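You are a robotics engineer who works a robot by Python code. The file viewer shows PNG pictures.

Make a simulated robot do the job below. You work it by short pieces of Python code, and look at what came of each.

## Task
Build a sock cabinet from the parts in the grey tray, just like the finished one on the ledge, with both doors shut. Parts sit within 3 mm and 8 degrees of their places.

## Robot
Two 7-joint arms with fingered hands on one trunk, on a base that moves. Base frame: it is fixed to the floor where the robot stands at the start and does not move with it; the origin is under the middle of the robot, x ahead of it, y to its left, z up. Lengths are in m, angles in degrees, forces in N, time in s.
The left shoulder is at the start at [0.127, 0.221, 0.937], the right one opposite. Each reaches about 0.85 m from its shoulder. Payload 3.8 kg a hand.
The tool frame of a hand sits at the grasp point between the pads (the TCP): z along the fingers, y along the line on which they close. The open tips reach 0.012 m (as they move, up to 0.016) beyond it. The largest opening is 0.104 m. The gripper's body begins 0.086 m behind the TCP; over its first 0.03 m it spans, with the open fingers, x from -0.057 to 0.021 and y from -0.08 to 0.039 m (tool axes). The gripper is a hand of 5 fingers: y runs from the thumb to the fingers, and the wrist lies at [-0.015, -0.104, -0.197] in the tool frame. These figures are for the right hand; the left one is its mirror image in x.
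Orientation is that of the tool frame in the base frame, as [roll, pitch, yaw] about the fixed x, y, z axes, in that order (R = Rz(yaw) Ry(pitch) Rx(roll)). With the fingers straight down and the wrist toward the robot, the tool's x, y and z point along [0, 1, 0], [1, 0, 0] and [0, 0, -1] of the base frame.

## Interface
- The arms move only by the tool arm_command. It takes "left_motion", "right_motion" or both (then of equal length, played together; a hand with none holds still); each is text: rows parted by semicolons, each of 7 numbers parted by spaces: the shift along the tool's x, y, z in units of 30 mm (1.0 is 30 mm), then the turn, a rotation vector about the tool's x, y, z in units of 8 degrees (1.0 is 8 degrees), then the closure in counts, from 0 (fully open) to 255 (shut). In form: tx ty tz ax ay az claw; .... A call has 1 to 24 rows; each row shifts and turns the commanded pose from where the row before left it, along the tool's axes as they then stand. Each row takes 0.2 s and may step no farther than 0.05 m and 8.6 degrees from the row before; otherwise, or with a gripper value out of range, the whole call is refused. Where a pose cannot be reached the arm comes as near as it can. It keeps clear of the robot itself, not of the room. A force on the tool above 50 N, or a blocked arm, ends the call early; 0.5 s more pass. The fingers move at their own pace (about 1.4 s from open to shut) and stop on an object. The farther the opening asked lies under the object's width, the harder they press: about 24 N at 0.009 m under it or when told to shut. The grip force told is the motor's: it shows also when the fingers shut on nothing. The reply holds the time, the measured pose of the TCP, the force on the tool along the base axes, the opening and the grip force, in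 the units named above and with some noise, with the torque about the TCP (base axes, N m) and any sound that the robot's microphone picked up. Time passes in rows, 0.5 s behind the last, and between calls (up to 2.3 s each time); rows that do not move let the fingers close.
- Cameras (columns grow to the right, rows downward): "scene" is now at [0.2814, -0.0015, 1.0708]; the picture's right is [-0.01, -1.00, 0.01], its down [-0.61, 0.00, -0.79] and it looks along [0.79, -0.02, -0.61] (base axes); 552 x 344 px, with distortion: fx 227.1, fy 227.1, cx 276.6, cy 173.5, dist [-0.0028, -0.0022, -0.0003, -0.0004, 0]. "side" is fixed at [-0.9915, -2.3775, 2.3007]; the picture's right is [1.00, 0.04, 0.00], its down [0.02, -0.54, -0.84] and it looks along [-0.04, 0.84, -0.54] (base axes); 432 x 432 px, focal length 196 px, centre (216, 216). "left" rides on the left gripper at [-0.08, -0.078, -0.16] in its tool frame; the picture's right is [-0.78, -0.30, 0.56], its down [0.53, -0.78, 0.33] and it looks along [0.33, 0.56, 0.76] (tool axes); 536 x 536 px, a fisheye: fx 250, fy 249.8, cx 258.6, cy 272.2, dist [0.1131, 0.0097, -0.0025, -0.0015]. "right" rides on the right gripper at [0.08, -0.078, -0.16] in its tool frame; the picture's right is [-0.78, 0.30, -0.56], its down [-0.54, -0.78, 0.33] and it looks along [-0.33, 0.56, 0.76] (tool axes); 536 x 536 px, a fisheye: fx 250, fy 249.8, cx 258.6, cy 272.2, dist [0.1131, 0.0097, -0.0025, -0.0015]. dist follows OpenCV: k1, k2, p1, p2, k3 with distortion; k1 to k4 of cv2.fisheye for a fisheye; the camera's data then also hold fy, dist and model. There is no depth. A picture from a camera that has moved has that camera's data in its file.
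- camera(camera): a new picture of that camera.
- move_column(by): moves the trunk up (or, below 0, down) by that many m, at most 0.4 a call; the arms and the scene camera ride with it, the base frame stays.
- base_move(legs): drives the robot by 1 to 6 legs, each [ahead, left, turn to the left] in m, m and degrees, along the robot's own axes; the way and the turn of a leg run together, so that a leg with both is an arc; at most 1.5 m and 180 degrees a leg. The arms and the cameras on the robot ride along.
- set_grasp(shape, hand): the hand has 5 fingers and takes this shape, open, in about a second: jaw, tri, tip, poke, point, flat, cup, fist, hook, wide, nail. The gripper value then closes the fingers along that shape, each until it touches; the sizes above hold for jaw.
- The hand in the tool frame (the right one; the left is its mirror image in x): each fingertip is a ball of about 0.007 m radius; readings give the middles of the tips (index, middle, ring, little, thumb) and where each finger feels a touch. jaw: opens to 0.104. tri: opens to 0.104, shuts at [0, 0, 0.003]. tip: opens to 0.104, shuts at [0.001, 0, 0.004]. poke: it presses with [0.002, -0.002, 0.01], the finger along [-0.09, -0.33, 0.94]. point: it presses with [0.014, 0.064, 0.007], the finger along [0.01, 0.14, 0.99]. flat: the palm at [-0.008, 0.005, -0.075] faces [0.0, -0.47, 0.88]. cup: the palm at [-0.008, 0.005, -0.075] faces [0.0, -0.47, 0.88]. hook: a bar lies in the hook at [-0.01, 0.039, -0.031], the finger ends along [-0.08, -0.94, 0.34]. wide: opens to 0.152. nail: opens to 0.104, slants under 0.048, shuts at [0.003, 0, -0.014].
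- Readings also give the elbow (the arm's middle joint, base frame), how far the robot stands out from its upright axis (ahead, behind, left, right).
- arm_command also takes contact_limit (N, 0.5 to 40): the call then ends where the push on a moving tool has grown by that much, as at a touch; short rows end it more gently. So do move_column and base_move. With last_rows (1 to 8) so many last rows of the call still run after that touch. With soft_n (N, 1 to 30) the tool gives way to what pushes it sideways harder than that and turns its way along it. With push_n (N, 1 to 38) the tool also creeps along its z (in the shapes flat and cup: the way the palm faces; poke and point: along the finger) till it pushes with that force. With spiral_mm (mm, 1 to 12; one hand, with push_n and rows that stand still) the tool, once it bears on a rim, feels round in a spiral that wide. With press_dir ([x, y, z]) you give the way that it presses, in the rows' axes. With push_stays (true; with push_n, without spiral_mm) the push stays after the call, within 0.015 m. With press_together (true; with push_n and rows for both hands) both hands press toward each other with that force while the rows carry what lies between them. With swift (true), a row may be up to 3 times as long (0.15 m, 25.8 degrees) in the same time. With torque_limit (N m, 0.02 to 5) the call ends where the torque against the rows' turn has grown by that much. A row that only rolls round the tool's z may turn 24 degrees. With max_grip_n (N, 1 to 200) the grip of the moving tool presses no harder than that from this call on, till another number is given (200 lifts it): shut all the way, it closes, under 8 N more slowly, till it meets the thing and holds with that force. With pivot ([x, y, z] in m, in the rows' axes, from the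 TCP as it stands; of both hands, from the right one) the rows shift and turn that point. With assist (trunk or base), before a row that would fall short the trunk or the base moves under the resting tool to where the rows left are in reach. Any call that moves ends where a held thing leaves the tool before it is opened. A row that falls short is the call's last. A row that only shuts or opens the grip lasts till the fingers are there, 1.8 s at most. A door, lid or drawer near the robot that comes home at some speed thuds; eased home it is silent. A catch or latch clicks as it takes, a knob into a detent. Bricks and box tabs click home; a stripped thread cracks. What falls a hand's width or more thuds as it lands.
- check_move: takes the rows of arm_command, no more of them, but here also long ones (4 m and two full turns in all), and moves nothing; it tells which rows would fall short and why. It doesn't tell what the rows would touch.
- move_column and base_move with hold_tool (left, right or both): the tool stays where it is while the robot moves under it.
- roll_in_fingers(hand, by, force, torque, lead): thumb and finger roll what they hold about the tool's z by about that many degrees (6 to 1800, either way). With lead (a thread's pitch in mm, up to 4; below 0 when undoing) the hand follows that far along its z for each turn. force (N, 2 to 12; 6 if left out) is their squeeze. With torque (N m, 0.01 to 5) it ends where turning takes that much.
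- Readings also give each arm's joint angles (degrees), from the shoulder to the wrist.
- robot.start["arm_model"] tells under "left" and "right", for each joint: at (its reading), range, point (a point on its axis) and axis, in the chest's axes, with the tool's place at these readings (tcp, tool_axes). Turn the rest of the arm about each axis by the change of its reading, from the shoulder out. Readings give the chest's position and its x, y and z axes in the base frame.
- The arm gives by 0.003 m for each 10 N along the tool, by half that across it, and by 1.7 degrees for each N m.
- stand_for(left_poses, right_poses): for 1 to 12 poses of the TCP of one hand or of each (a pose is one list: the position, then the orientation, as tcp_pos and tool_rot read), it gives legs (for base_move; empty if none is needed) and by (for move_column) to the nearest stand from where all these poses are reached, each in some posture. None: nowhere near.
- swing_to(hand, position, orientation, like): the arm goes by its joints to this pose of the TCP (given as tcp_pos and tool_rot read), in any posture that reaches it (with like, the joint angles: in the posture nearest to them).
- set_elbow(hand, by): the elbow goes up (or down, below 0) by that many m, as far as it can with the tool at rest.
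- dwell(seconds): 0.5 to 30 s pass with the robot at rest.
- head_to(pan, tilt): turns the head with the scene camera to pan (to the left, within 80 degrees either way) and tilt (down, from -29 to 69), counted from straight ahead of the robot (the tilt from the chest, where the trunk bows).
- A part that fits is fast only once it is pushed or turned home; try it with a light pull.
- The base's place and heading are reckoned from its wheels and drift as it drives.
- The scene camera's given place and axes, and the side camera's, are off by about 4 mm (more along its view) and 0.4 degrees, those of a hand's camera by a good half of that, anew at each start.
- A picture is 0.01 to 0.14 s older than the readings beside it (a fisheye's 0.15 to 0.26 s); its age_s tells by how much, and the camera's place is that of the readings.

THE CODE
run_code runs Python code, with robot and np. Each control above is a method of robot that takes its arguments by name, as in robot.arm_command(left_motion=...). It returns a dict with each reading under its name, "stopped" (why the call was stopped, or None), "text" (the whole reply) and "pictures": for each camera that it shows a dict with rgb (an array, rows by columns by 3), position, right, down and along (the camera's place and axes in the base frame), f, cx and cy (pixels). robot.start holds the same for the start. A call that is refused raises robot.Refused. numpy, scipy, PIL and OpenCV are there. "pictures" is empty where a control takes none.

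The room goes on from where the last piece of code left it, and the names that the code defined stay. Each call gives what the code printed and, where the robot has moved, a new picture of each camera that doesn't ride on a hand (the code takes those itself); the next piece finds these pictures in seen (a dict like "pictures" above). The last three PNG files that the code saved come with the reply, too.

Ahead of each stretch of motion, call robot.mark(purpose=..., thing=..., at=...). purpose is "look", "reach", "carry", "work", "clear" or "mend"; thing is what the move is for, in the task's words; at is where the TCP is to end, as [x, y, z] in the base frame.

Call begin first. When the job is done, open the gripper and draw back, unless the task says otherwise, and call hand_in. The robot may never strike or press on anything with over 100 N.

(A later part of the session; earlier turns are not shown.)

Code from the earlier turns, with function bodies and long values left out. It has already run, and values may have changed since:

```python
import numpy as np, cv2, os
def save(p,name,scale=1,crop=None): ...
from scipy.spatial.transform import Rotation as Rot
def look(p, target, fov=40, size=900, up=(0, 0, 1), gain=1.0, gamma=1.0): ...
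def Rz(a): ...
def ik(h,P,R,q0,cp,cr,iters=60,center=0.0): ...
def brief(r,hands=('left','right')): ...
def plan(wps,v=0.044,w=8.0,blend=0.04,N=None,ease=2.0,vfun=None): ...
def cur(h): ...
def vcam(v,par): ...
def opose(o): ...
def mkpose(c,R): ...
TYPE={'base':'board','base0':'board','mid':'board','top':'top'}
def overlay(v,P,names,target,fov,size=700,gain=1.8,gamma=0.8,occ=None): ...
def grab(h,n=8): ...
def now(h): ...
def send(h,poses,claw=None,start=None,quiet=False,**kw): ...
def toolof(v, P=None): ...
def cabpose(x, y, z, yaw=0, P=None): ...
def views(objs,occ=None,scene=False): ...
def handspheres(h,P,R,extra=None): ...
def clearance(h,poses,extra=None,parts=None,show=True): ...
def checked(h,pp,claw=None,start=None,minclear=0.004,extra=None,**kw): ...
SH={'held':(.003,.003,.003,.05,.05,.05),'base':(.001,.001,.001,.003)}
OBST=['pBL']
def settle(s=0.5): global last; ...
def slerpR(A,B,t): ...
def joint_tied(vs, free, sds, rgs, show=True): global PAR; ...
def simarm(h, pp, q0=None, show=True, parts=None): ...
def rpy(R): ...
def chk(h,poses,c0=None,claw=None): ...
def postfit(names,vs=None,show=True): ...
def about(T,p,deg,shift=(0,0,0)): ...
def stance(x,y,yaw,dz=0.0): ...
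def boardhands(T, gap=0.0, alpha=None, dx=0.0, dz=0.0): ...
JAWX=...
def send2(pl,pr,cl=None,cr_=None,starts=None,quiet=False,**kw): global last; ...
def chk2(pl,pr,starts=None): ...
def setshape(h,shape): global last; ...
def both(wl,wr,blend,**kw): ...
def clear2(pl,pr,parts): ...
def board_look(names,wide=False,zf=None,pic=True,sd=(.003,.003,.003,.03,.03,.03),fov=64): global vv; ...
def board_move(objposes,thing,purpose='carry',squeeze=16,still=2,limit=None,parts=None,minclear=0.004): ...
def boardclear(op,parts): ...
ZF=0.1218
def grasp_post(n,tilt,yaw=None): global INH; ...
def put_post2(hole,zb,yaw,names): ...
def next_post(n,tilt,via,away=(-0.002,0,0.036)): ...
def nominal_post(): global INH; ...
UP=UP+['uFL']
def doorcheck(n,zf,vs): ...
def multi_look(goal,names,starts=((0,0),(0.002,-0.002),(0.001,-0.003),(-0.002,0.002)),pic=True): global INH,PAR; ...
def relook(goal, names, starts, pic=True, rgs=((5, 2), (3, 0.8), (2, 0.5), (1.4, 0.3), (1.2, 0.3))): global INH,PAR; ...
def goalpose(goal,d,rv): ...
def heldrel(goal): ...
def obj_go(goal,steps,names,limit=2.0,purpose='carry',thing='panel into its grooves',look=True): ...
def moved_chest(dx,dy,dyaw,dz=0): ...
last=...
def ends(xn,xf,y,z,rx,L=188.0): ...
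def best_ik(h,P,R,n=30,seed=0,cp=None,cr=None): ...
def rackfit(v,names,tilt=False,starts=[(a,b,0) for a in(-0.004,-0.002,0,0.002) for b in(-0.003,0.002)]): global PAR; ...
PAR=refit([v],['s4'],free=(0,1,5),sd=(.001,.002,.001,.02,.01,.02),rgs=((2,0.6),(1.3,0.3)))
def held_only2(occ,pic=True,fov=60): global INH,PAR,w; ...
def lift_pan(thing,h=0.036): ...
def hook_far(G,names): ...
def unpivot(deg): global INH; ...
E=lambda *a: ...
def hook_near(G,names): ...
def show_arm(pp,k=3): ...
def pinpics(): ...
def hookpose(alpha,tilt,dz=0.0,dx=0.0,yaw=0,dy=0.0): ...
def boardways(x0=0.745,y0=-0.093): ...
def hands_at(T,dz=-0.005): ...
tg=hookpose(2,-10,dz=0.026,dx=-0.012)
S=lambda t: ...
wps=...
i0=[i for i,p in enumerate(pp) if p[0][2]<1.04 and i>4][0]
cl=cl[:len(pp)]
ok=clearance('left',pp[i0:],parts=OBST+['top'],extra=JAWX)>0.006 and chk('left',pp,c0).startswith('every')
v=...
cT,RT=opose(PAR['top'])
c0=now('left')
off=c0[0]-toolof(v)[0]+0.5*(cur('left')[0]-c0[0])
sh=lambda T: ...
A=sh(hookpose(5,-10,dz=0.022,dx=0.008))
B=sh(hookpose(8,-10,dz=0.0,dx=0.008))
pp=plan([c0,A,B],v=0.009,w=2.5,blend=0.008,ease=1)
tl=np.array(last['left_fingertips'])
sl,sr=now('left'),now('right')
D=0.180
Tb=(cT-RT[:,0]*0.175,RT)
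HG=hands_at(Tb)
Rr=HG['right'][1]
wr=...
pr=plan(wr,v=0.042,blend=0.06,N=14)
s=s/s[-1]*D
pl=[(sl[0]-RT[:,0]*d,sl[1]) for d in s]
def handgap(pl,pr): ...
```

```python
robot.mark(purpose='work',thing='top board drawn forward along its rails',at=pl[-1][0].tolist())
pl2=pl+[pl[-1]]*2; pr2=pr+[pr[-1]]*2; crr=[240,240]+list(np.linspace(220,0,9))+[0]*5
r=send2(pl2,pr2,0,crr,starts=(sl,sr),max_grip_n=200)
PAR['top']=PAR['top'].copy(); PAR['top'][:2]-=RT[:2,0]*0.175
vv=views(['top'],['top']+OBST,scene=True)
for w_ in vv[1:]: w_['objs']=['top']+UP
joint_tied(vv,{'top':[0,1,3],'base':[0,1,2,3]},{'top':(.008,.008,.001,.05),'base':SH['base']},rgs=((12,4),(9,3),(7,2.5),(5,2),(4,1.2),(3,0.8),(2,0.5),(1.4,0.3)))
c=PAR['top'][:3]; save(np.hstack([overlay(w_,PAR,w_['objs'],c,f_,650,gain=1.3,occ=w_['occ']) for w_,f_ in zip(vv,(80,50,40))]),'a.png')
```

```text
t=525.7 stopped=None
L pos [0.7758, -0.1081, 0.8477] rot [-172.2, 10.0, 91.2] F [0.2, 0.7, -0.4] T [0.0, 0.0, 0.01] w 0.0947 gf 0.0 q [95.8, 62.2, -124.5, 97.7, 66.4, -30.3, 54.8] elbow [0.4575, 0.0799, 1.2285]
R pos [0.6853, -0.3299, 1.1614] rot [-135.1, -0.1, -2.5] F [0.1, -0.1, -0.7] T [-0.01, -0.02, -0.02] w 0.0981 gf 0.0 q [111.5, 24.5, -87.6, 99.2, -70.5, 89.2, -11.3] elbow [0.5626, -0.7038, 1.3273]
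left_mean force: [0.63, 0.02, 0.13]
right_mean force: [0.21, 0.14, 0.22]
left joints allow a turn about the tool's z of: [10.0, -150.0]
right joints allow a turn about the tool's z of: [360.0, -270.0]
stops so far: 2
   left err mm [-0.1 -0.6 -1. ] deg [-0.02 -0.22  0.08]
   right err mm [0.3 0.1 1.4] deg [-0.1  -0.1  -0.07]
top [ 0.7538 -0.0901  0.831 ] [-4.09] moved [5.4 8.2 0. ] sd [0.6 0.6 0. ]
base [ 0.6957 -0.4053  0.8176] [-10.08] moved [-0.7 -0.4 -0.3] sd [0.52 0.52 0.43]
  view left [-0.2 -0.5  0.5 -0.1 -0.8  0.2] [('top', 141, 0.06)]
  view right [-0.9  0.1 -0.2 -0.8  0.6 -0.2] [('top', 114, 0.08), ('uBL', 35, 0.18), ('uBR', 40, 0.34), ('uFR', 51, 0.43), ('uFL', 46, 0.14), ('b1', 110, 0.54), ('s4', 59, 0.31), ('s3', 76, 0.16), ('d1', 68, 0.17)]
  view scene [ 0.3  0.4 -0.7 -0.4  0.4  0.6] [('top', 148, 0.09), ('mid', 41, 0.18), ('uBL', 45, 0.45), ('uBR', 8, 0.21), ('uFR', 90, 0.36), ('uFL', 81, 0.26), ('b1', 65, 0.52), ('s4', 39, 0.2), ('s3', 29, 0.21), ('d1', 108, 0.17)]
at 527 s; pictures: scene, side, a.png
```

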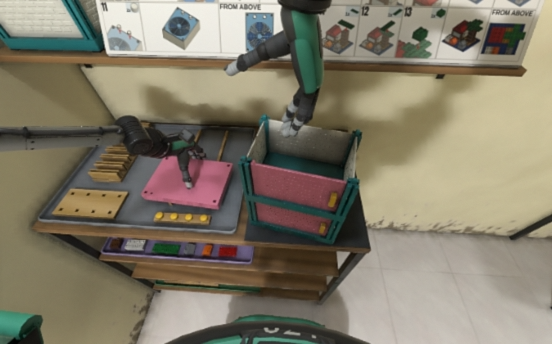

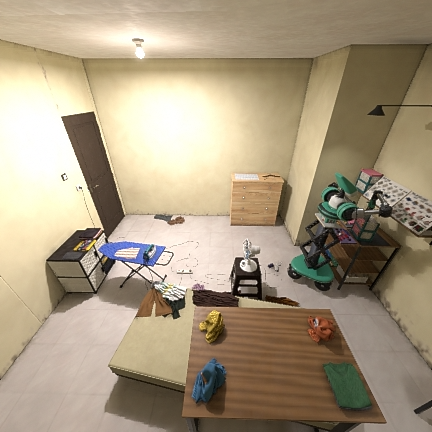

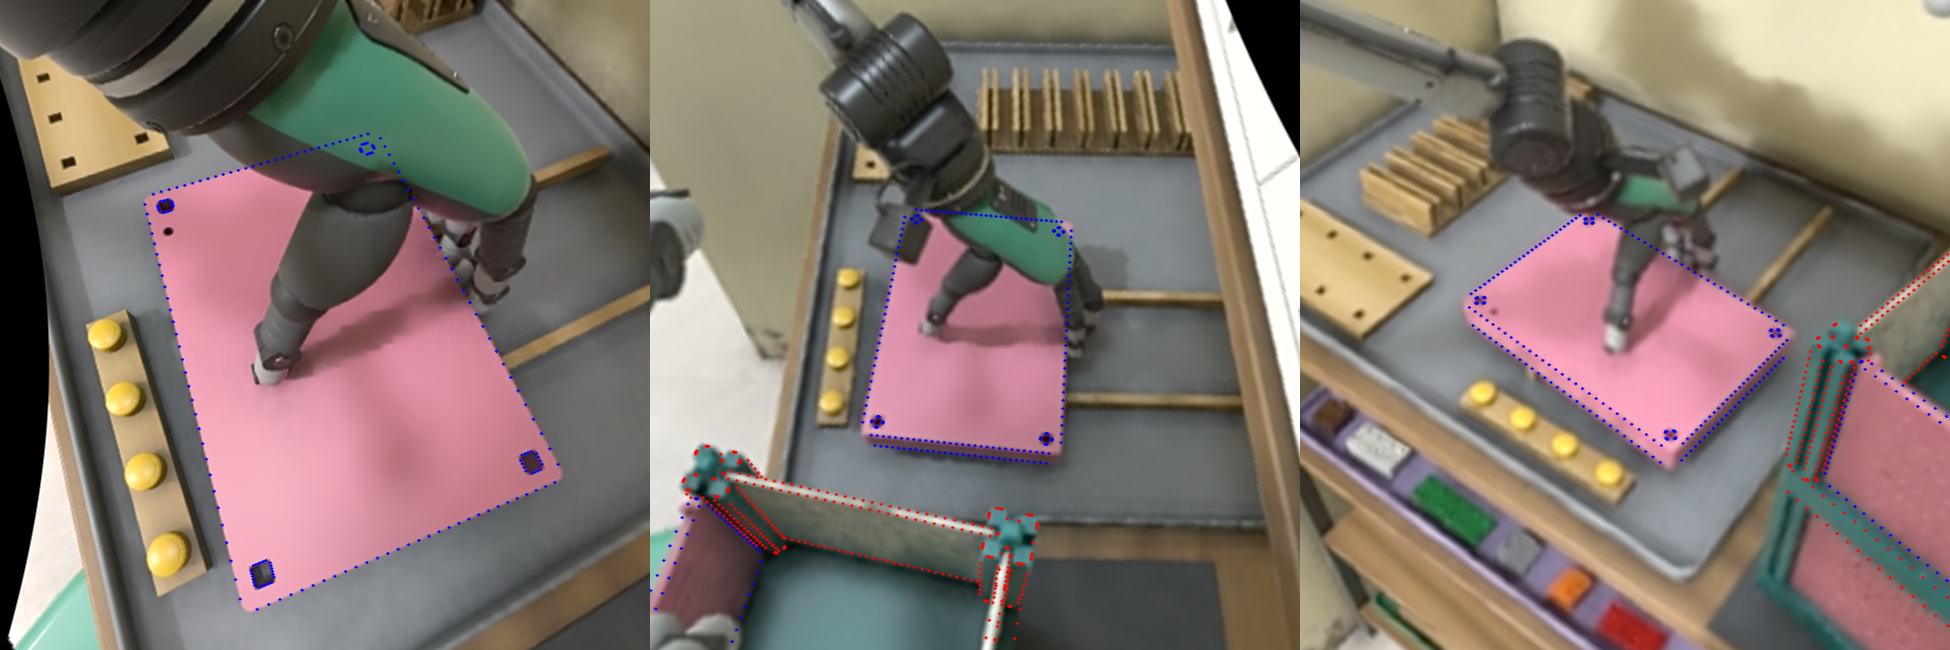

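```python
cT,RT=opose(PAR['top']); sl,sr=now('left'),now('right')
def hands_at(T,dz=-0.005,gap=0.0):
    H=boardhands(T,gap,dz=dz); out={}
    for h,s,deg in(('left',1,5),('right',-1,-3.5)):
        tip=H[h][0]+H[h][1]@np.array([0.011*s,0.0587,0.003]); out[h]=about(H[h],tip,deg)
    return out
HG=hands_at((cT,RT),gap=0.008); L1,R1=HG['left'],HG['right']; print(L1[0],R1[0])
wl=[sl,(sl[0]+[0.004,0,0.034],sl[1]),(np.array([0.757,-0.055,0.905]),slerpR(sl[1],L1[1],0.5)),(L1[0]+[-0.002,0.003,0.036],L1[1]),L1]
wr=[sr,(np.array([0.69,-0.20,1.14]),slerpR(sr[1],R1[1],0.7)),(np.array([0.695,-0.165,0.935]),R1[1]),(R1[0]+[-0.008,-0.003,0.036],R1[1]),R1]
pl,pr=both(wl,wr,[0.015,0.03,0.015],v=0.04,vfun=(lambda p:0.012+0.6*min(np.linalg.norm(p-L1[0]),np.linalg.norm(p-sl[0])),lambda p:0.012+0.5*np.linalg.norm(p-R1[0])))
print(len(pl)); clear2(pl[2:-2],pr[2:-2],OBST+['top']); clear2(pl,pr,OBST); print(chk2(pl,pr,(sl,sr))); simarm('left',pl); o=simarm('right',pr); handgap(pl,pr)
print([x[0][1].round(0) for x in o]); print(last['left_fingertips'],last['right_fingertips'])
```

```text
[ 0.7744 -0.0042  0.8696] [ 0.761  -0.1776  0.8696]
16
left clear mm: ledge 6 (row 7, s11), top 10 (row 11, s13), model 29 (row 10, s11), table 35 (row 11, s13)
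right clear mm: top 8 (row 11, s13), uFL 19 (row 4, s17), ledge 26 (row 10, s11), table 29 (row 11, s13)
left clear mm: ledge 6 (row 9, s11), table 13 (row 15, s13), model 29 (row 12, s11), uFL 120 (row 0, s11)
right clear mm: table 13 (row 15, s13), uFL 19 (row 6, s17), s3 24 (row 15, s0), ledge 26 (row 12, s11)
every row is in reach
arm: max err 0.0000, least margin 23, end q [  95.   61. -120.   73.  109.  -62.   95.] elbow [0.463 0.077 1.227]
  links clear mm: ledge 36 (row 13), model 54 (row 13), poster 123 (row 12)
arm: max err 0.0000, least margin 8, end q [  83.  -15. -107.   47.  -84.   65.  -21.] elbow [ 0.568 -0.506  1.18 ]
  links clear mm: s3 20 (row 15), uFL 33 (row 15), uBL 41 (row 15)
hands apart mm 55 row 11
[np.float64(22.0), np.float64(17.0), np.float64(11.0), np.float64(5.0), np.float64(-0.0), np.float64(-1.0), np.float64(-2.0), np.float64(-3.0), np.float64(-5.0), np.float64(-7.0), np.float64(-8.0), np.float64(-10.0), np.float64(-11.0), np.float64(-13.0), np.float64(-14.0), np.float64(-15.0)]
[[-0.0062, 0.0582, 0.0018], [0.011, 0.0603, 0.0032], [0.028, 0.06, 0.0002], [0.0425, 0.0574, -0.0181], [0.001, -0.0586, 0.0016]] [[0.0058, 0.0563, 0.004], [-0.0111, 0.0593, 0.0041], [-0.0276, 0.0594, 0.0003], [-0.0424, 0.0566, -0.019], [-0.0004, -0.0591, 0.0016]]
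at 530 s; pictures: scene, side
```

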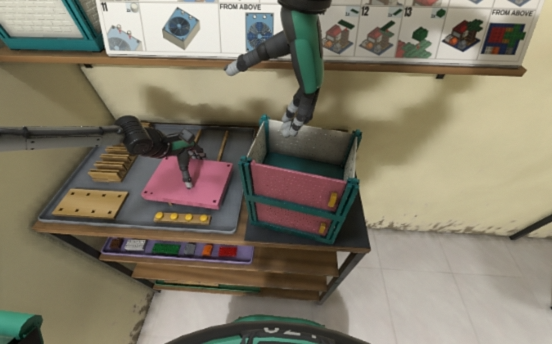

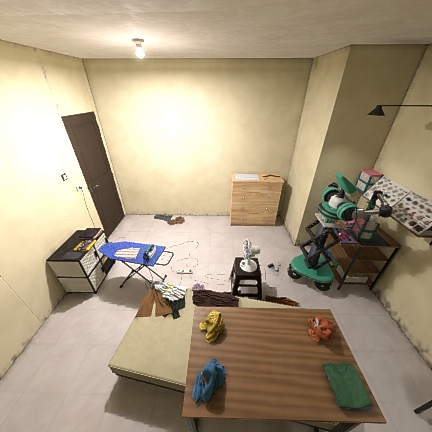

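```python
wl=[sl,(sl[0]+[0.004,0,0.030],sl[1]),(np.array([0.755,-0.06,0.890]),slerpR(sl[1],L1[1],0.5)),(L1[0]+[-0.004,0.003,0.033],L1[1]),L1]
wr=[sr,(np.array([0.69,-0.18,1.15]),slerpR(sr[1],R1[1],0.7)),(np.array([0.695,-0.165,0.935]),R1[1]),(R1[0]+[-0.008,-0.003,0.036],R1[1]),R1]
pl,pr=both(wl,wr,[0.015,0.03,0.012],v=0.04,vfun=(lambda p:0.012+0.6*min(np.linalg.norm(p-L1[0]),np.linalg.norm(p-sl[0])),lambda p:0.012+0.5*np.linalg.norm(p-R1[0])))
print(len(pl)); clear2(pl[2:-2],pr[2:-2],OBST+['top']); print(chk2(pl,pr,(sl,sr))); ol=simarm('left',pl); o=simarm('right',pr); handgap(pl,pr)
for P,R in pl: print(((np.array(last['left_fingertips'])[:3]@R.T+P-cT)@RT*1000).round(0).tolist())
W=boardways(cT[0],cT[1]); dense=plan(W,v=0.03,w=3,blend=0.02,ease=0)
for dzt in(0,0.12):
    for h,q in(('left',ol[-1][0]),('right',o[-1][0])):
        qs=[];es=[];ms=[]
        for T in [W[0]]+dense:
            rise=np.clip(T[0][2]-cT[2]-0.06,0,dzt); c_,r_=stance(0.2725,-0.385,0.1,rise); q,e,m,pts=ik(h,*hands_at(T)[h],q,c_,r_,iters=60); qs.append(q); es.append(e); ms.append(m)
        qs=np.array(qs); print(dzt,h,'err %.1f margin %.0f'%(max(es)*1000,min(ms)),'travel',np.abs(np.diff(qs,axis=0)).sum(0).round(0),'top',qs[len(qs)//2].round(0),'end',qs[-1].round(0))
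```

```text
16
left clear mm: top 4 (row 7, s14), ledge 15 (row 8, s11), model 33 (row 10, s11), table 35 (row 11, s13)
right clear mm: top 8 (row 11, s13), ledge 24 (row 10, s11), table 30 (row 11, s13), s3 31 (row 11, s0)
every row is in reach
arm: max err 0.0000, least margin 23, end q [  95.   61. -120.   73.  109.  -62.   96.] elbow [0.463 0.077 1.227]
  links clear mm: ledge 37 (row 13), model 56 (row 13), poster 123 (row 12)
arm: max err 0.0000, least margin 8, end q [  83.  -15. -108.   47.  -84.   65.  -21.] elbow [ 0.568 -0.506  1.18 ]
  links clear mm: s3 20 (row 15), uFL 33 (row 15), uBL 41 (row 15)
hands apart mm 52 row 6
[[82.0, -19.0, 14.0], [82.0, -2.0, 9.0], [80.0, 15.0, 9.0]]
[[83.0, -18.0, 30.0], [84.0, -1.0, 25.0], [82.0, 16.0, 25.0]]
[[79.0, -4.0, 38.0], [78.0, 13.0, 33.0], [74.0, 30.0, 32.0]]
[[73.0, 10.0, 37.0], [69.0, 26.0, 31.0], [63.0, 43.0, 30.0]]
[[66.0, 24.0, 35.0], [60.0, 39.0, 29.0], [52.0, 55.0, 28.0]]
[[58.0, 38.0, 34.0], [50.0, 51.0, 28.0], [40.0, 66.0, 27.0]]
[[50.0, 51.0, 33.0], [40.0, 63.0, 27.0], [29.0, 76.0, 26.0]]
[[43.0, 64.0, 32.0], [31.0, 75.0, 26.0], [18.0, 86.0, 25.0]]
[[37.0, 76.0, 31.0], [24.0, 86.0, 25.0], [9.0, 96.0, 24.0]]
[[32.0, 89.0, 30.0], [17.0, 96.0, 24.0], [2.0, 104.0, 24.0]]
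[[27.0, 101.0, 29.0], [12.0, 106.0, 24.0], [-5.0, 112.0, 25.0]]
[[23.0, 112.0, 29.0], [6.0, 115.0, 25.0], [-11.0, 119.0, 26.0]]
[[17.0, 122.0, 29.0], [0.0, 123.0, 26.0], [-17.0, 125.0, 27.0]]
[[14.0, 129.0, 18.0], [-3.0, 128.0, 15.0], [-20.0, 129.0, 18.0]]
[[16.0, 128.0, 1.0], [-1.0, 127.0, -1.0], [-18.0, 127.0, 1.0]]
[[17.0, 127.0, -4.0], [-0.0, 126.0, -6.0], [-17.0, 127.0, -4.0]]
0 left err 0.0 margin 17 travel [37. 59. 18. 41. 27. 56. 46.] top [ 125.   75. -109.   99.  107.  -97.  115.] end [ 118.   41. -107.  103.  112.  -79.  143.]
0 right err 0.0 margin 6 travel [32. 70. 20. 75. 17. 26. 33.] top [110.   3. -91.  81. -73.  85.  -3.] end [109.  53. -94. 116. -76.  86. -13.]
0.12 left err 0.0 margin 26 travel [28. 59. 12. 41. 16. 35. 47.] top [ 115.   78. -116.  103.  101.  -81.  113.] end [ 107.   40. -113.  104.  102.  -67.  144.]
0.12 right err 0.0 margin 6 travel [26. 69. 16. 75. 14. 14. 34.] top [ 102.    3. -100.   85.  -81.   73.   -1.] end [ 104.   52. -109.  117.  -88.   70.  -13.]
at 532 s; pictures: scene, side
```

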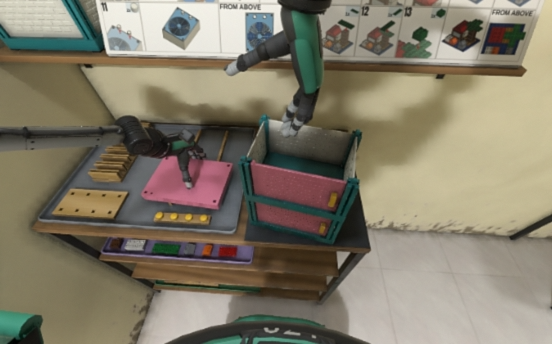

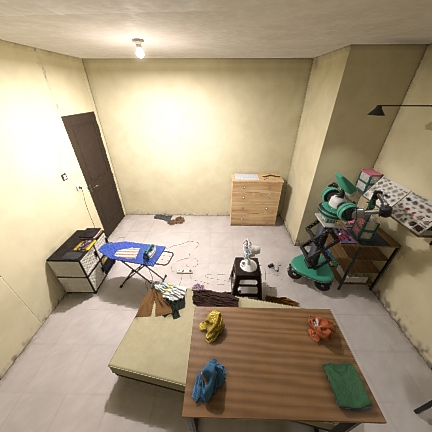

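```python
robot.mark(purpose='reach',thing='top board',at=L1[0].tolist())
r=send2(pl+[pl[-1]]*2,pr+[pr[-1]]*2,0,0,starts=(sl,sr))
TYPE['held']='top'; PAR['held']=mkpose(*opose(PAR['top']))
o=board_look([],wide=False,sd=(.002,.002,.0005,.01,.002,.002))
print(last['left_touch'] if 'left_touch' in last else None,last.get('right_touch'))
```

```text
t=536.0 stopped=None
L pos [0.775, -0.0039, 0.869] rot [-134.8, -0.2, -179.2] F [-0.5, 0.9, 0.8] T [0.01, -0.03, 0.02] w 0.0947 gf 0.0 q [94.2, 61.1, -119.0, 72.1, 109.0, -62.6, 95.2] elbow [0.4642, 0.0764, 1.225]
R pos [0.7611, -0.1777, 0.87] rot [-135.0, 0.2, -7.3] F [0.6, 0.7, -0.4] T [0.0, -0.03, -0.01] w 0.0981 gf 0.0 q [76.7, -13.6, -95.0, 46.7, -98.2, 70.9, -21.4] elbow [0.5632, -0.5132, 1.1531]
left_mean force: [0.29, 0.26, -0.28]
right_mean force: [0.33, -0.54, 0.41]
left joints allow a turn about the tool's z of: [60.0, -40.0]
right joints allow a turn about the tool's z of: [20.0, -80.0]
stops so far: 2
   left err mm [ 0.6  0.3 -0.6] deg [-0.2   0.2  -0.11]
   right err mm [ 0.1 -0.1  0.4] deg [0.03 0.2  0.29]
held [ 0.7529 -0.0903  0.8312] [-4.02 -0.01 -0.03] moved [-0.9 -0.2  0.2] sd [0.63 0.63 0.41]
  view left [ 0.7  0.5 -0.2 -0.5 -1.1  0.8] [('held', 178, 0.1)]
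  view right [-1.   0.4  0.7  0.9 -0.4 -0.8] [('held', 164, 0.07)]
  view scene [ 0.1  0.6 -0.2 -0.6 -0.1 -0.3] [('held', 134, 0.1)]
  left tips on the board [[19.0, 127.3, -3.9], [2.8, 124.9, -6.8], [-15.4, 126.7, -4.5]]
  right tips on the board [[19.0, -124.3, -5.2], [1.4, -124.0, -6.7], [-15.2, -125.9, -4.0]]
None None
at 537 s; pictures: scene, side, a.png
```

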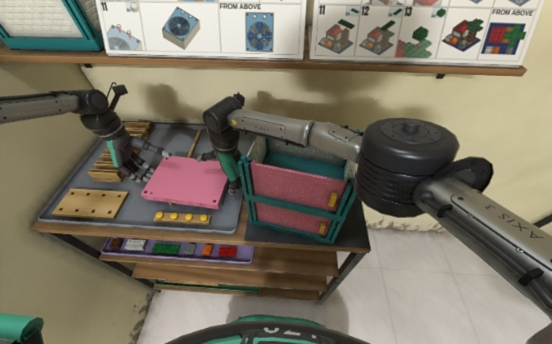

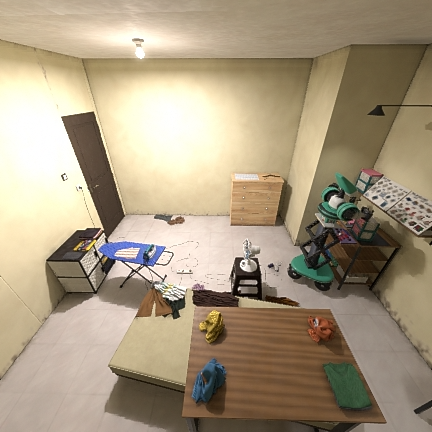

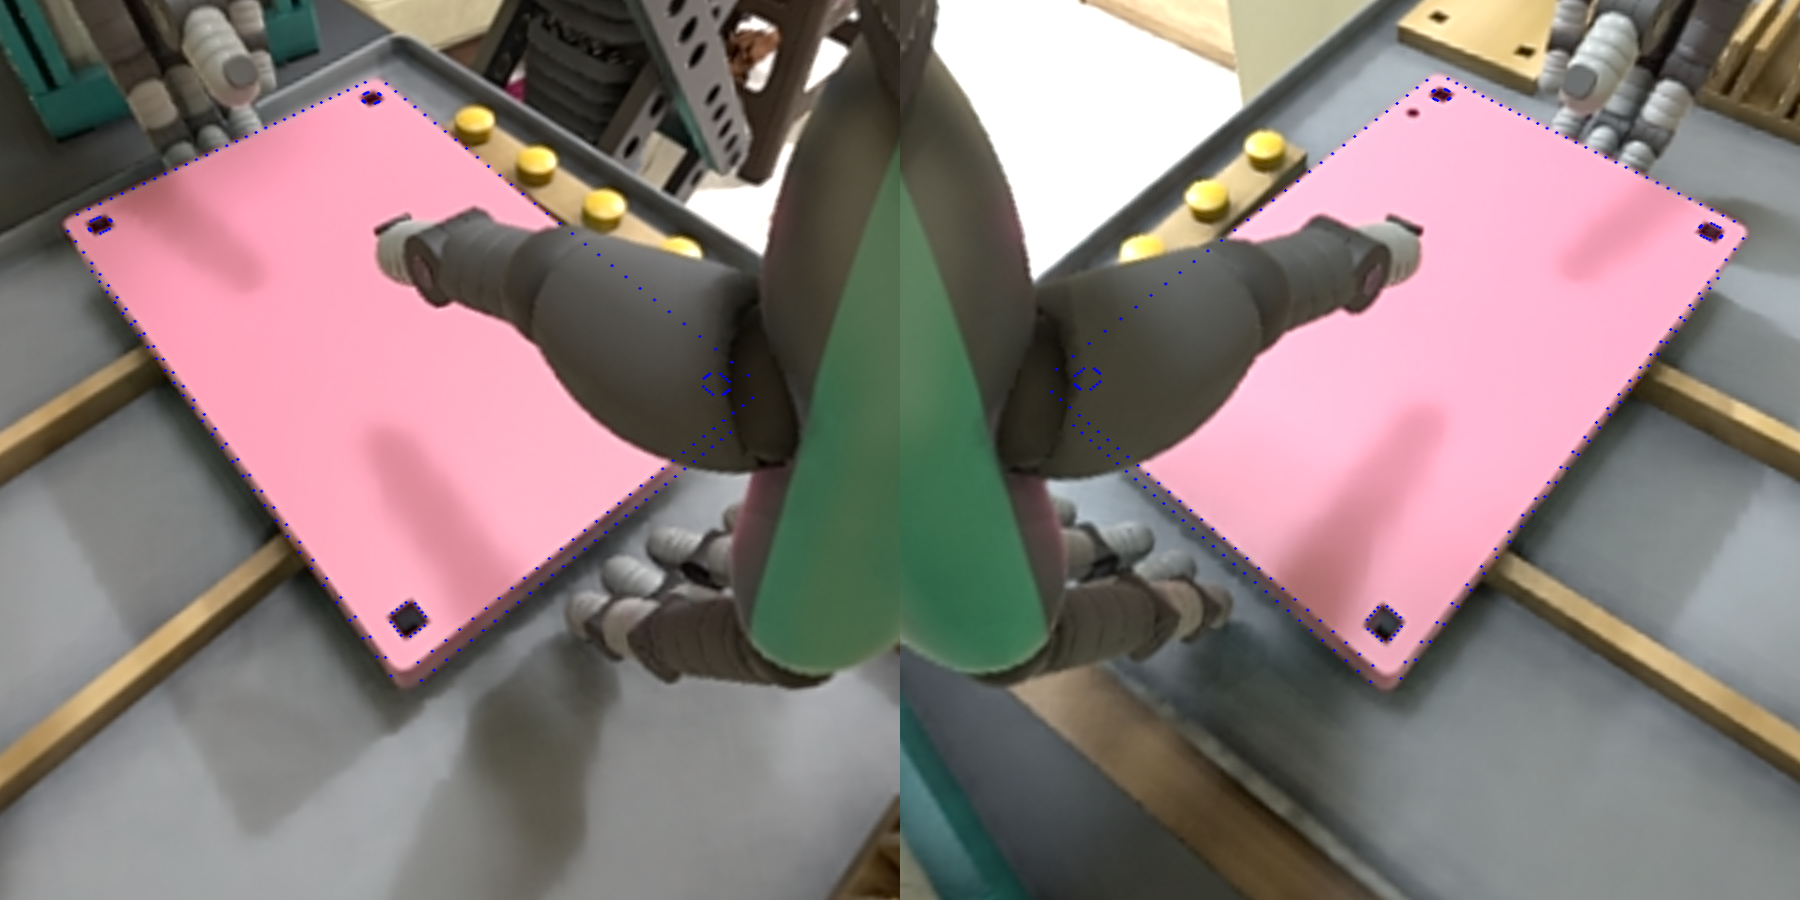

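```python
sl,sr=now('left'),now('right'); cH,RH=opose(PAR['held'])
def shiftT(T,d): return (T[0]+RH@np.array(d)/1000,T[1])
pl=[shiftT(sl,(-0.7,-0.8,0.8)),shiftT(sl,(-1.4,-1.3,1.4))]; pr=[shiftT(sr,(-0.7,0,0.8)),shiftT(sr,(-1.4,0,1.4))]
robot.mark(purpose='reach',thing='top board, pressed between both hands',at=shiftT(sl,(0,-12,1.4))[0].tolist())
r=send2(pl+[pl[-1]]*7,pr+[pr[-1]]*7,0,0,starts=(sl,sr),push_n=20,press_together=True)
print(r['text'][-700:])
o=board_look([],wide=False,sd=(.002,.002,.001,.01,.01,.01))
print(last['left_fingertips'],last['right_fingertips'])
```

```text
t=542.4 stopped=None
L pos [0.7711, -0.0201, 0.8709] rot [-137.1, 0.1, -179.2] F [0.9, 22.2, -0.7] T [0.9, -0.09, -0.32] w 0.0978 gf 0.1 q [95.7, 61.5, -119.6, 77.3, 104.2, -62.1, 101.4] elbow [0.4617, 0.0806, 1.23]
R pos [0.7659, -0.1637, 0.8698] rot [-137.3, -0.1, -7.2] F [-0.9, -23.0, -0.6] T [-0.93, 0.05, 0.31] w 0.0989 gf 0.1 q [76.5, -22.1, -94.9, 33.8, -97.7, 72.9, -25.8] elbow [0.5458, -0.4704, 1.1627]
left_mean force: [0.91, 14.98, 0.43]
left_touch: [[-0.0071, 0.0573, 0.0048], [0.0109, 0.0591, 0.0055], [0.0278, 0.0573, 0.0031], -, -]
right_mean force: [-1.15, -15.1, 1.01]
right_touch: [[0.0065, 0.0571, 0.005], [-0.0111, 0.0599, 0.0056], [-0.0275, 0.0579, 0.003], -, -]
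left joints allow a turn about the tool's z of: [60.0, -50.0]
right joints allow a turn about the tool's z of: [0.0, -90.0]
stops so far: 2
   left err mm [ -2.2 -14.5  -0.2] deg [ 2.15 -0.14 -0.07]
   right err mm [ 6.5 13.5 -1.4] deg [-2.26  0.19  0.39]
-0.0001], [-0.0424, 0.0566, -0.019], [-0.0004, -0.0591, 0.0016]]
right_touch: [[0.0065, 0.0571, 0.005], [-0.0111, 0.0599, 0.0056], [-0.0275, 0.0579, 0.003], -, -]
right_joint angles: [76.5, -22.1, -94.9, 33.8, -97.7, 72.9, -25.8]
right_elbow: [0.5458, -0.4704, 1.1627]
left joints allow a turn about the tool's z of: [60.0, -50.0]
right joints allow a turn about the tool's z of: [0.0, -90.0]
trunk travel left (down, up): [-0.311, 0.145]
robot x, y, heading: [0.2726, -0.3848, 0.1]
stands out: [0.526, 0.379, 0.531, 0.335]
chest position: [0.2596, -0.3869, 1.2392]
chest axes: [[0.9983, -0.0003, -0.0579], [0.0003, 1.0, -0.0002], [0.0579, 0.0002, 0.9983]]
head pan, tilt: [4.9, 48.0]
stops so far: 2
held [ 0.7542 -0.0902  0.8326] [-2.42  0.28  0.02] moved [1.3 0.1 1.4] sd [0.64 0.64 0.58]
  view left [ 0.  -0.6 -0.3 -0.5 -0.3 -1.8] [('held', 152, 0.1)]
  view right [-0.  -0.6  0.9  1.  -1.   1.9] [('held', 154, 0.1)]
  view scene [ 0.1  0.8 -0.1 -1.1  0.2 -0. ] [('held', 120, 0.09)]
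  left tips on the board [[17.9, 114.6, -4.5], [0.4, 114.0, -6.3], [-14.8, 113.6, -3.9]]
  right tips on the board [[18.0, -116.4, -5.6], [0.1, -116.9, -8.5], [-16.2, -116.6, -5.5]]
[[-0.0061, 0.0605, 0.0017], [0.0114, 0.062, 0.0027], [0.0266, 0.0607, 0.0006], [0.0425, 0.0574, -0.0181], [0.001, -0.0586, 0.0016]] [[0.0064, 0.06, 0.0022], [-0.0114, 0.0634, 0.0029], [-0.0276, 0.0621, -0.0001], [-0.0424, 0.0566, -0.019], [-0.0004, -0.0591, 0.0016]]
at 544 s; pictures: scene, side, a.png
```

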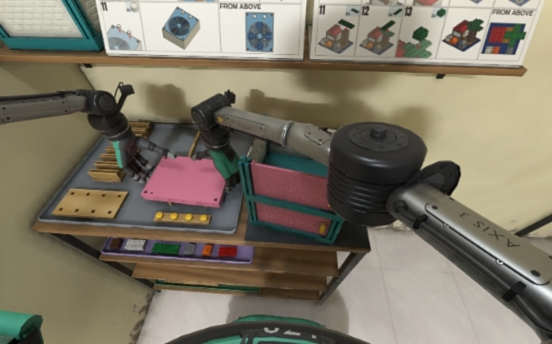

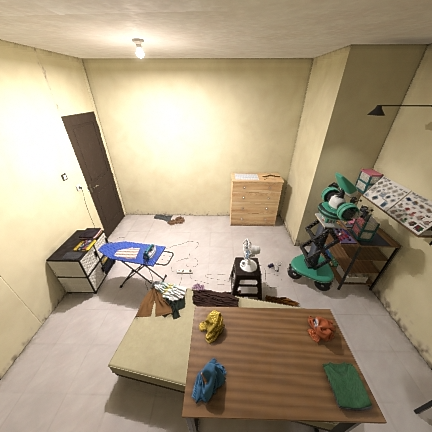

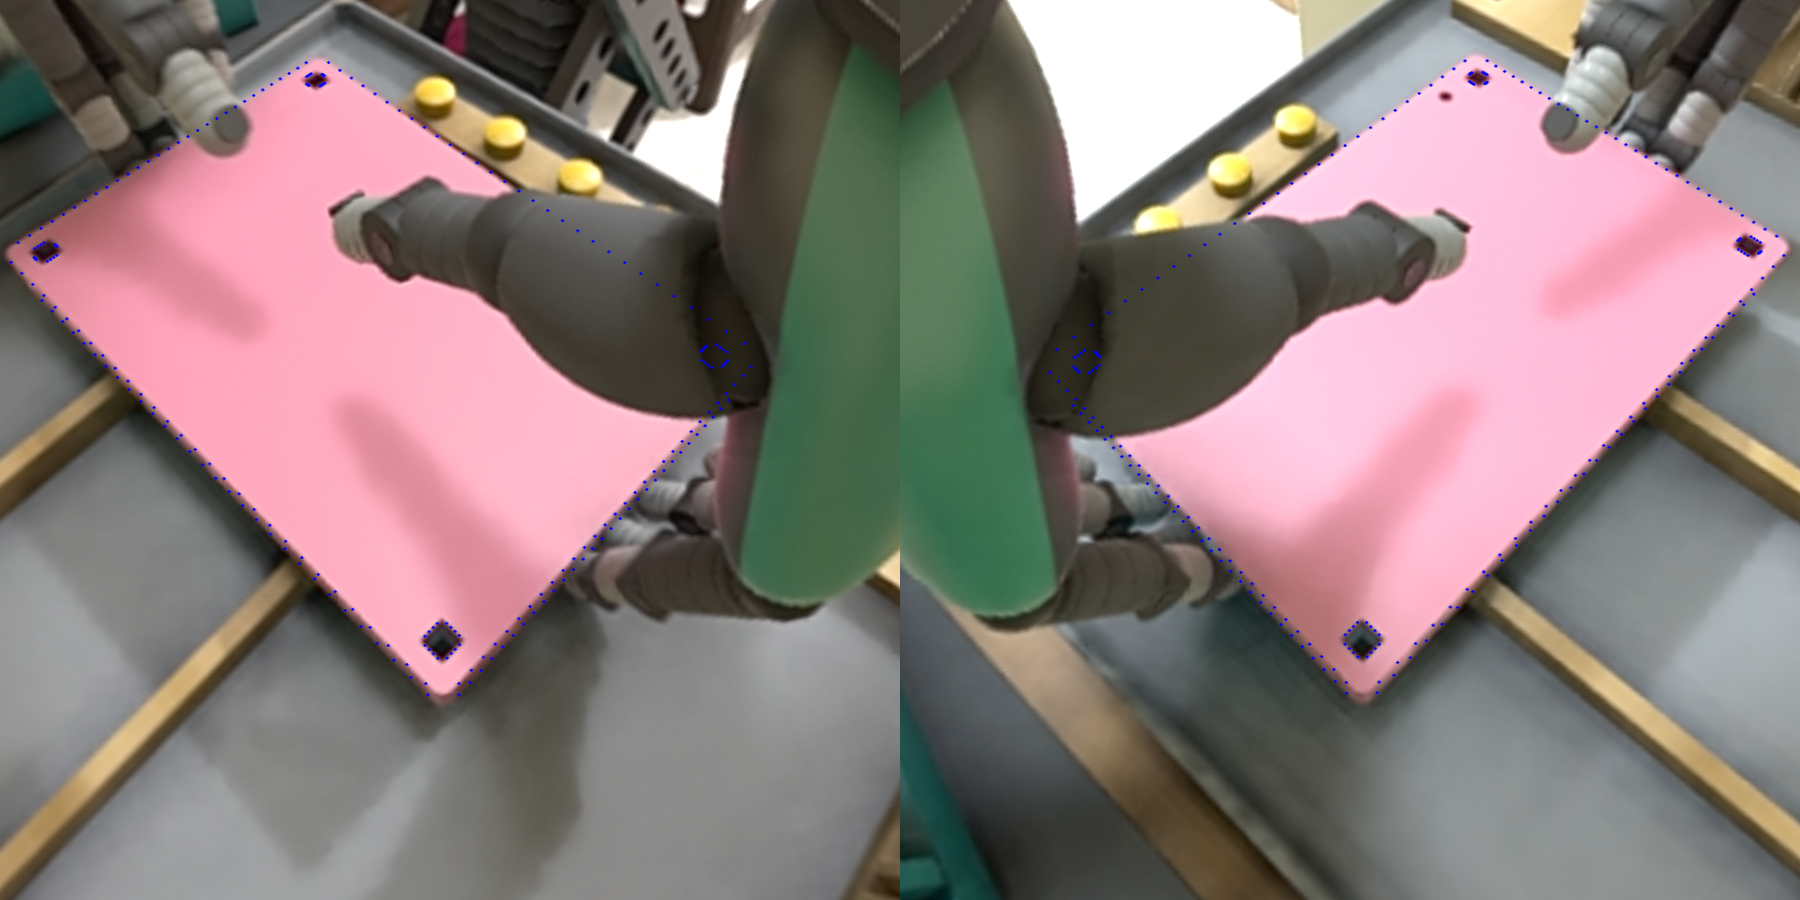

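```python
settle(0.5); brief(last)
for h in('left','right'):
    a,b=now(h),cur(h); print(h,'commanded minus actual mm',((a[0]-b[0])*1000).round(1),np.degrees(Rot.from_matrix(a[1]@b[1].T).as_rotvec()).round(2))
print(last['text'][:200])
```

```text
t=546.3 stopped=None
L pos [0.7716, -0.018, 0.8706] rot [-137.4, 0.1, -179.1] F [1.6, 24.9, -1.2] T [1.01, -0.06, -0.21] w 0.095 gf 0.0 q [95.8, 61.6, -119.7, 77.2, 103.9, -62.2, 101.6] elbow [0.4625, 0.0769, 1.2314]
R pos [0.7669, -0.165, 0.87] rot [-137.8, -0.2, -7.2] F [-0.9, -25.0, -0.6] T [-0.99, 0.04, 0.33] w 0.0963 gf 0.0 q [76.5, -22.0, -95.0, 33.8, -97.8, 73.1, -25.9] elbow [0.5461, -0.4743, 1.159]
left_mean force: [1.42, 24.9, -1.14]
left_touch: [[-0.0061, 0.0542, 0.0062], [0.0115, 0.0558, 0.006], [0.0279, 0.0555, 0.0037], -, -]
right_mean force: [-1.4, -24.88, -1.14]
right_touch: [[0.0061, 0.0549, 0.0057], [-0.0111, 0.057, 0.0057], [-0.0289, 0.0563, 0.0031], -, -]
stops so far: 2
left commanded minus actual mm [ -0.5 -14.9   0.7] [-2.45  0.14 -0.02]
right commanded minus actual mm [-4.9 14.1  1.7] [ 2.83 -0.18 -0.38]
time_s: 546.3
left_tcp_pos: [0.7716, -0.018, 0.8706]
left_tool_rot: [-137.4, 0.1, -179.1]
left_ft_force: [1.6, 24.9, -1.2]
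left_mean force: [1.42, 24.9, -1.14]
left_ft_torque: [1.01, -0.06, -0.21]
lef
at 547 s; pictures: scene, side
```

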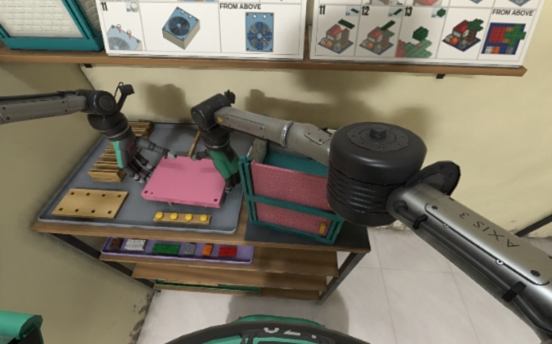

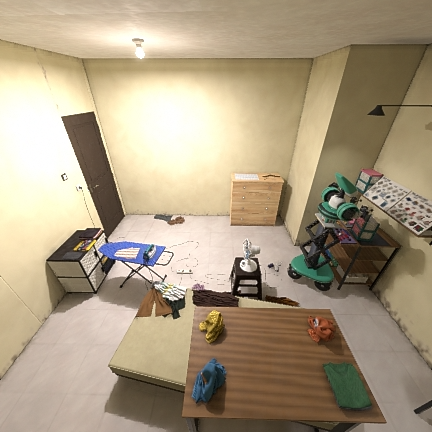

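```python
print(last['left_fingertips'],last['right_fingertips'])
o=board_look([],wide=False,sd=(.002,.002,.001,.01,.01,.01),pic=False)
ims=[]
for w_,s_ in zip(vv[:2],(1,-1)):
    c,Ro=opose(PAR['held']); ims.append(look(vcam(w_,PAR),c+Ro@[0,s_*0.115,0],30,600,gain=1.6,gamma=0.8)['rgb'])
ims.append(look(vcam(vv[2],PAR),c,30,600,gain=1.5,gamma=0.8)['rgb']); save(np.hstack(ims),'a.png')
```

```text
[[-0.0061, 0.0579, 0.0032], [0.0115, 0.059, 0.0033], [0.0261, 0.0586, -0.0005], [0.0425, 0.0574, -0.0181], [-0.0007, -0.0585, 0.0013]] [[0.0062, 0.0591, 0.0026], [-0.0109, 0.0603, 0.0032], [-0.0275, 0.0598, -0.0002], [-0.0424, 0.0566, -0.019], [0.001, -0.0591, 0.0024]]
held [ 0.7547 -0.0903  0.8335] [-2.36  0.08 -1.2 ] moved [ 0.5 -0.1  1. ] sd [0.64 0.64 0.58]
  view left [ 0.6  0.   0.2  0.1 -0.3 -0.3] [('held', 172, 0.08)]
  view right [-0.2  0.5  0.6  0.1  0.   0.2] [('held', 175, 0.07)]
  view scene [ 0.2  0.4 -0.1 -0.6  0.2 -0.3] [('held', 122, 0.07)]
  left tips on the board [[18.1, 113.3, -5.3], [0.5, 113.1, -5.7], [-14.2, 114.5, -2.4]]
  right tips on the board [[17.7, -115.9, -5.8], [0.6, -115.0, -6.8], [-16.1, -115.5, -3.6]]
at 550 s; pictures: a.png
```

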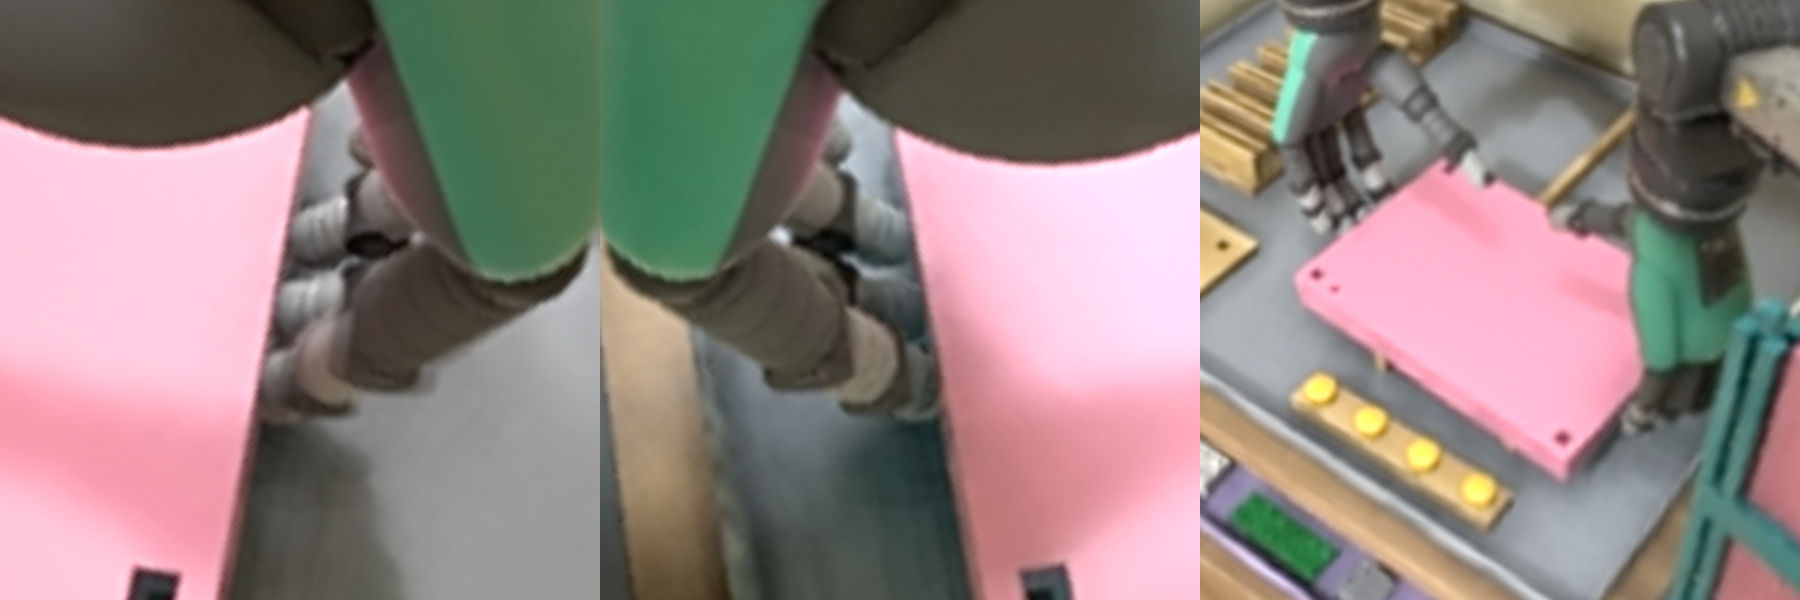

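```python
cH,RH=opose(PAR['held']); Rl=Rz(-3.0)
op=plan([(cH,RH),(cH+[-0.002,-0.003,0.019],slerpR(RH,Rl,0.6)),(np.array([0.72,-0.099,0.858]),Rl),(np.array([0.69,-0.104,0.875]),Rl)],v=0.011,w=1,blend=0.012)
print(len(op)); boardclear(op,OBST)
r=board_move(op,'top board',squeeze=0,parts=OBST)
if r is not None: o=board_look([],wide=True,sd=(.004,.004,.004,.03,.03,.03))
```

```text
10
board clear mm: table 22 (row 0), pFL 73 (row 9), s2 83 (row 9), mid 83 (row 9), pBL 90 (row 9)
left clear mm: table 19 (row 0, s13), ledge 27 (row 7, s11), model 47 (row 1, s0), back 177 (row 1, s11)
right clear mm: table 19 (row 0, s13), pFL 28 (row 9, s17), uFL 29 (row 9, s2), mid 29 (row 9, s8)
t=555.7 stopped=None
L pos [0.709, -0.0313, 0.9116] rot [-137.7, -0.6, -179.4] F [2.6, 27.9, -0.7] T [1.15, -0.09, -0.27] w 0.0951 gf 0.0 q [102.4, 75.4, -118.4, 97.7, 95.2, -68.9, 110.5] elbow [0.3987, 0.1121, 1.2367]
R pos [0.7018, -0.1779, 0.91] rot [-138.0, 0.9, -8.1] F [-2.3, -26.7, -1.1] T [-1.12, 0.08, 0.3] w 0.0962 gf 0.0 q [81.5, -7.8, -95.1, 67.5, -98.2, 77.5, -5.6] elbow [0.5782, -0.5393, 1.1756]
left_mean force: [1.9, 27.93, -0.9]
left_touch: [[-0.0063, 0.0549, 0.0059], [0.0112, 0.0567, 0.0051], [0.0286, 0.0558, 0.0041], -, -]
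right_mean force: [-1.88, -27.5, -1.19]
right_touch: [[0.0059, 0.0542, 0.0064], [-0.0107, 0.0566, 0.0067], [-0.0277, 0.0561, 0.0032], -, -]
left joints allow a turn about the tool's z of: [60.0, -100.0]
right joints allow a turn about the tool's z of: [360.0, -90.0]
stops so far: 2
  hands off their aim by [ 0.1  0.8 -0.7]
held [ 0.6903 -0.1037  0.8746] [-3.43  0.03 -0.47] moved [ 0.2 -0.5  0.2] sd [0.66 0.66 0.69]
  view left [ 1.2 -0.1  0.3 -0.6 -1.   0. ] [('held', 170, 0.14)]
  view right [ 0.   1.  -0.2  0.5 -1.  -0.9] [('held', 175, 0.14)]
  view scene [ 0.   0.5 -0.4 -0.5 -0.1 -0.1] [('held', 132, 0.15)]
  left tips on the board [[17.8, 113.8, -5.0], [0.6, 113.4, -6.5], [-15.3, 115.4, -3.7]]
  right tips on the board [[17.7, -114.1, -5.6], [0.5, -112.9, -7.3], [-15.9, -114.7, -3.4]]
at 557 s; pictures: scene, side, a.png
```

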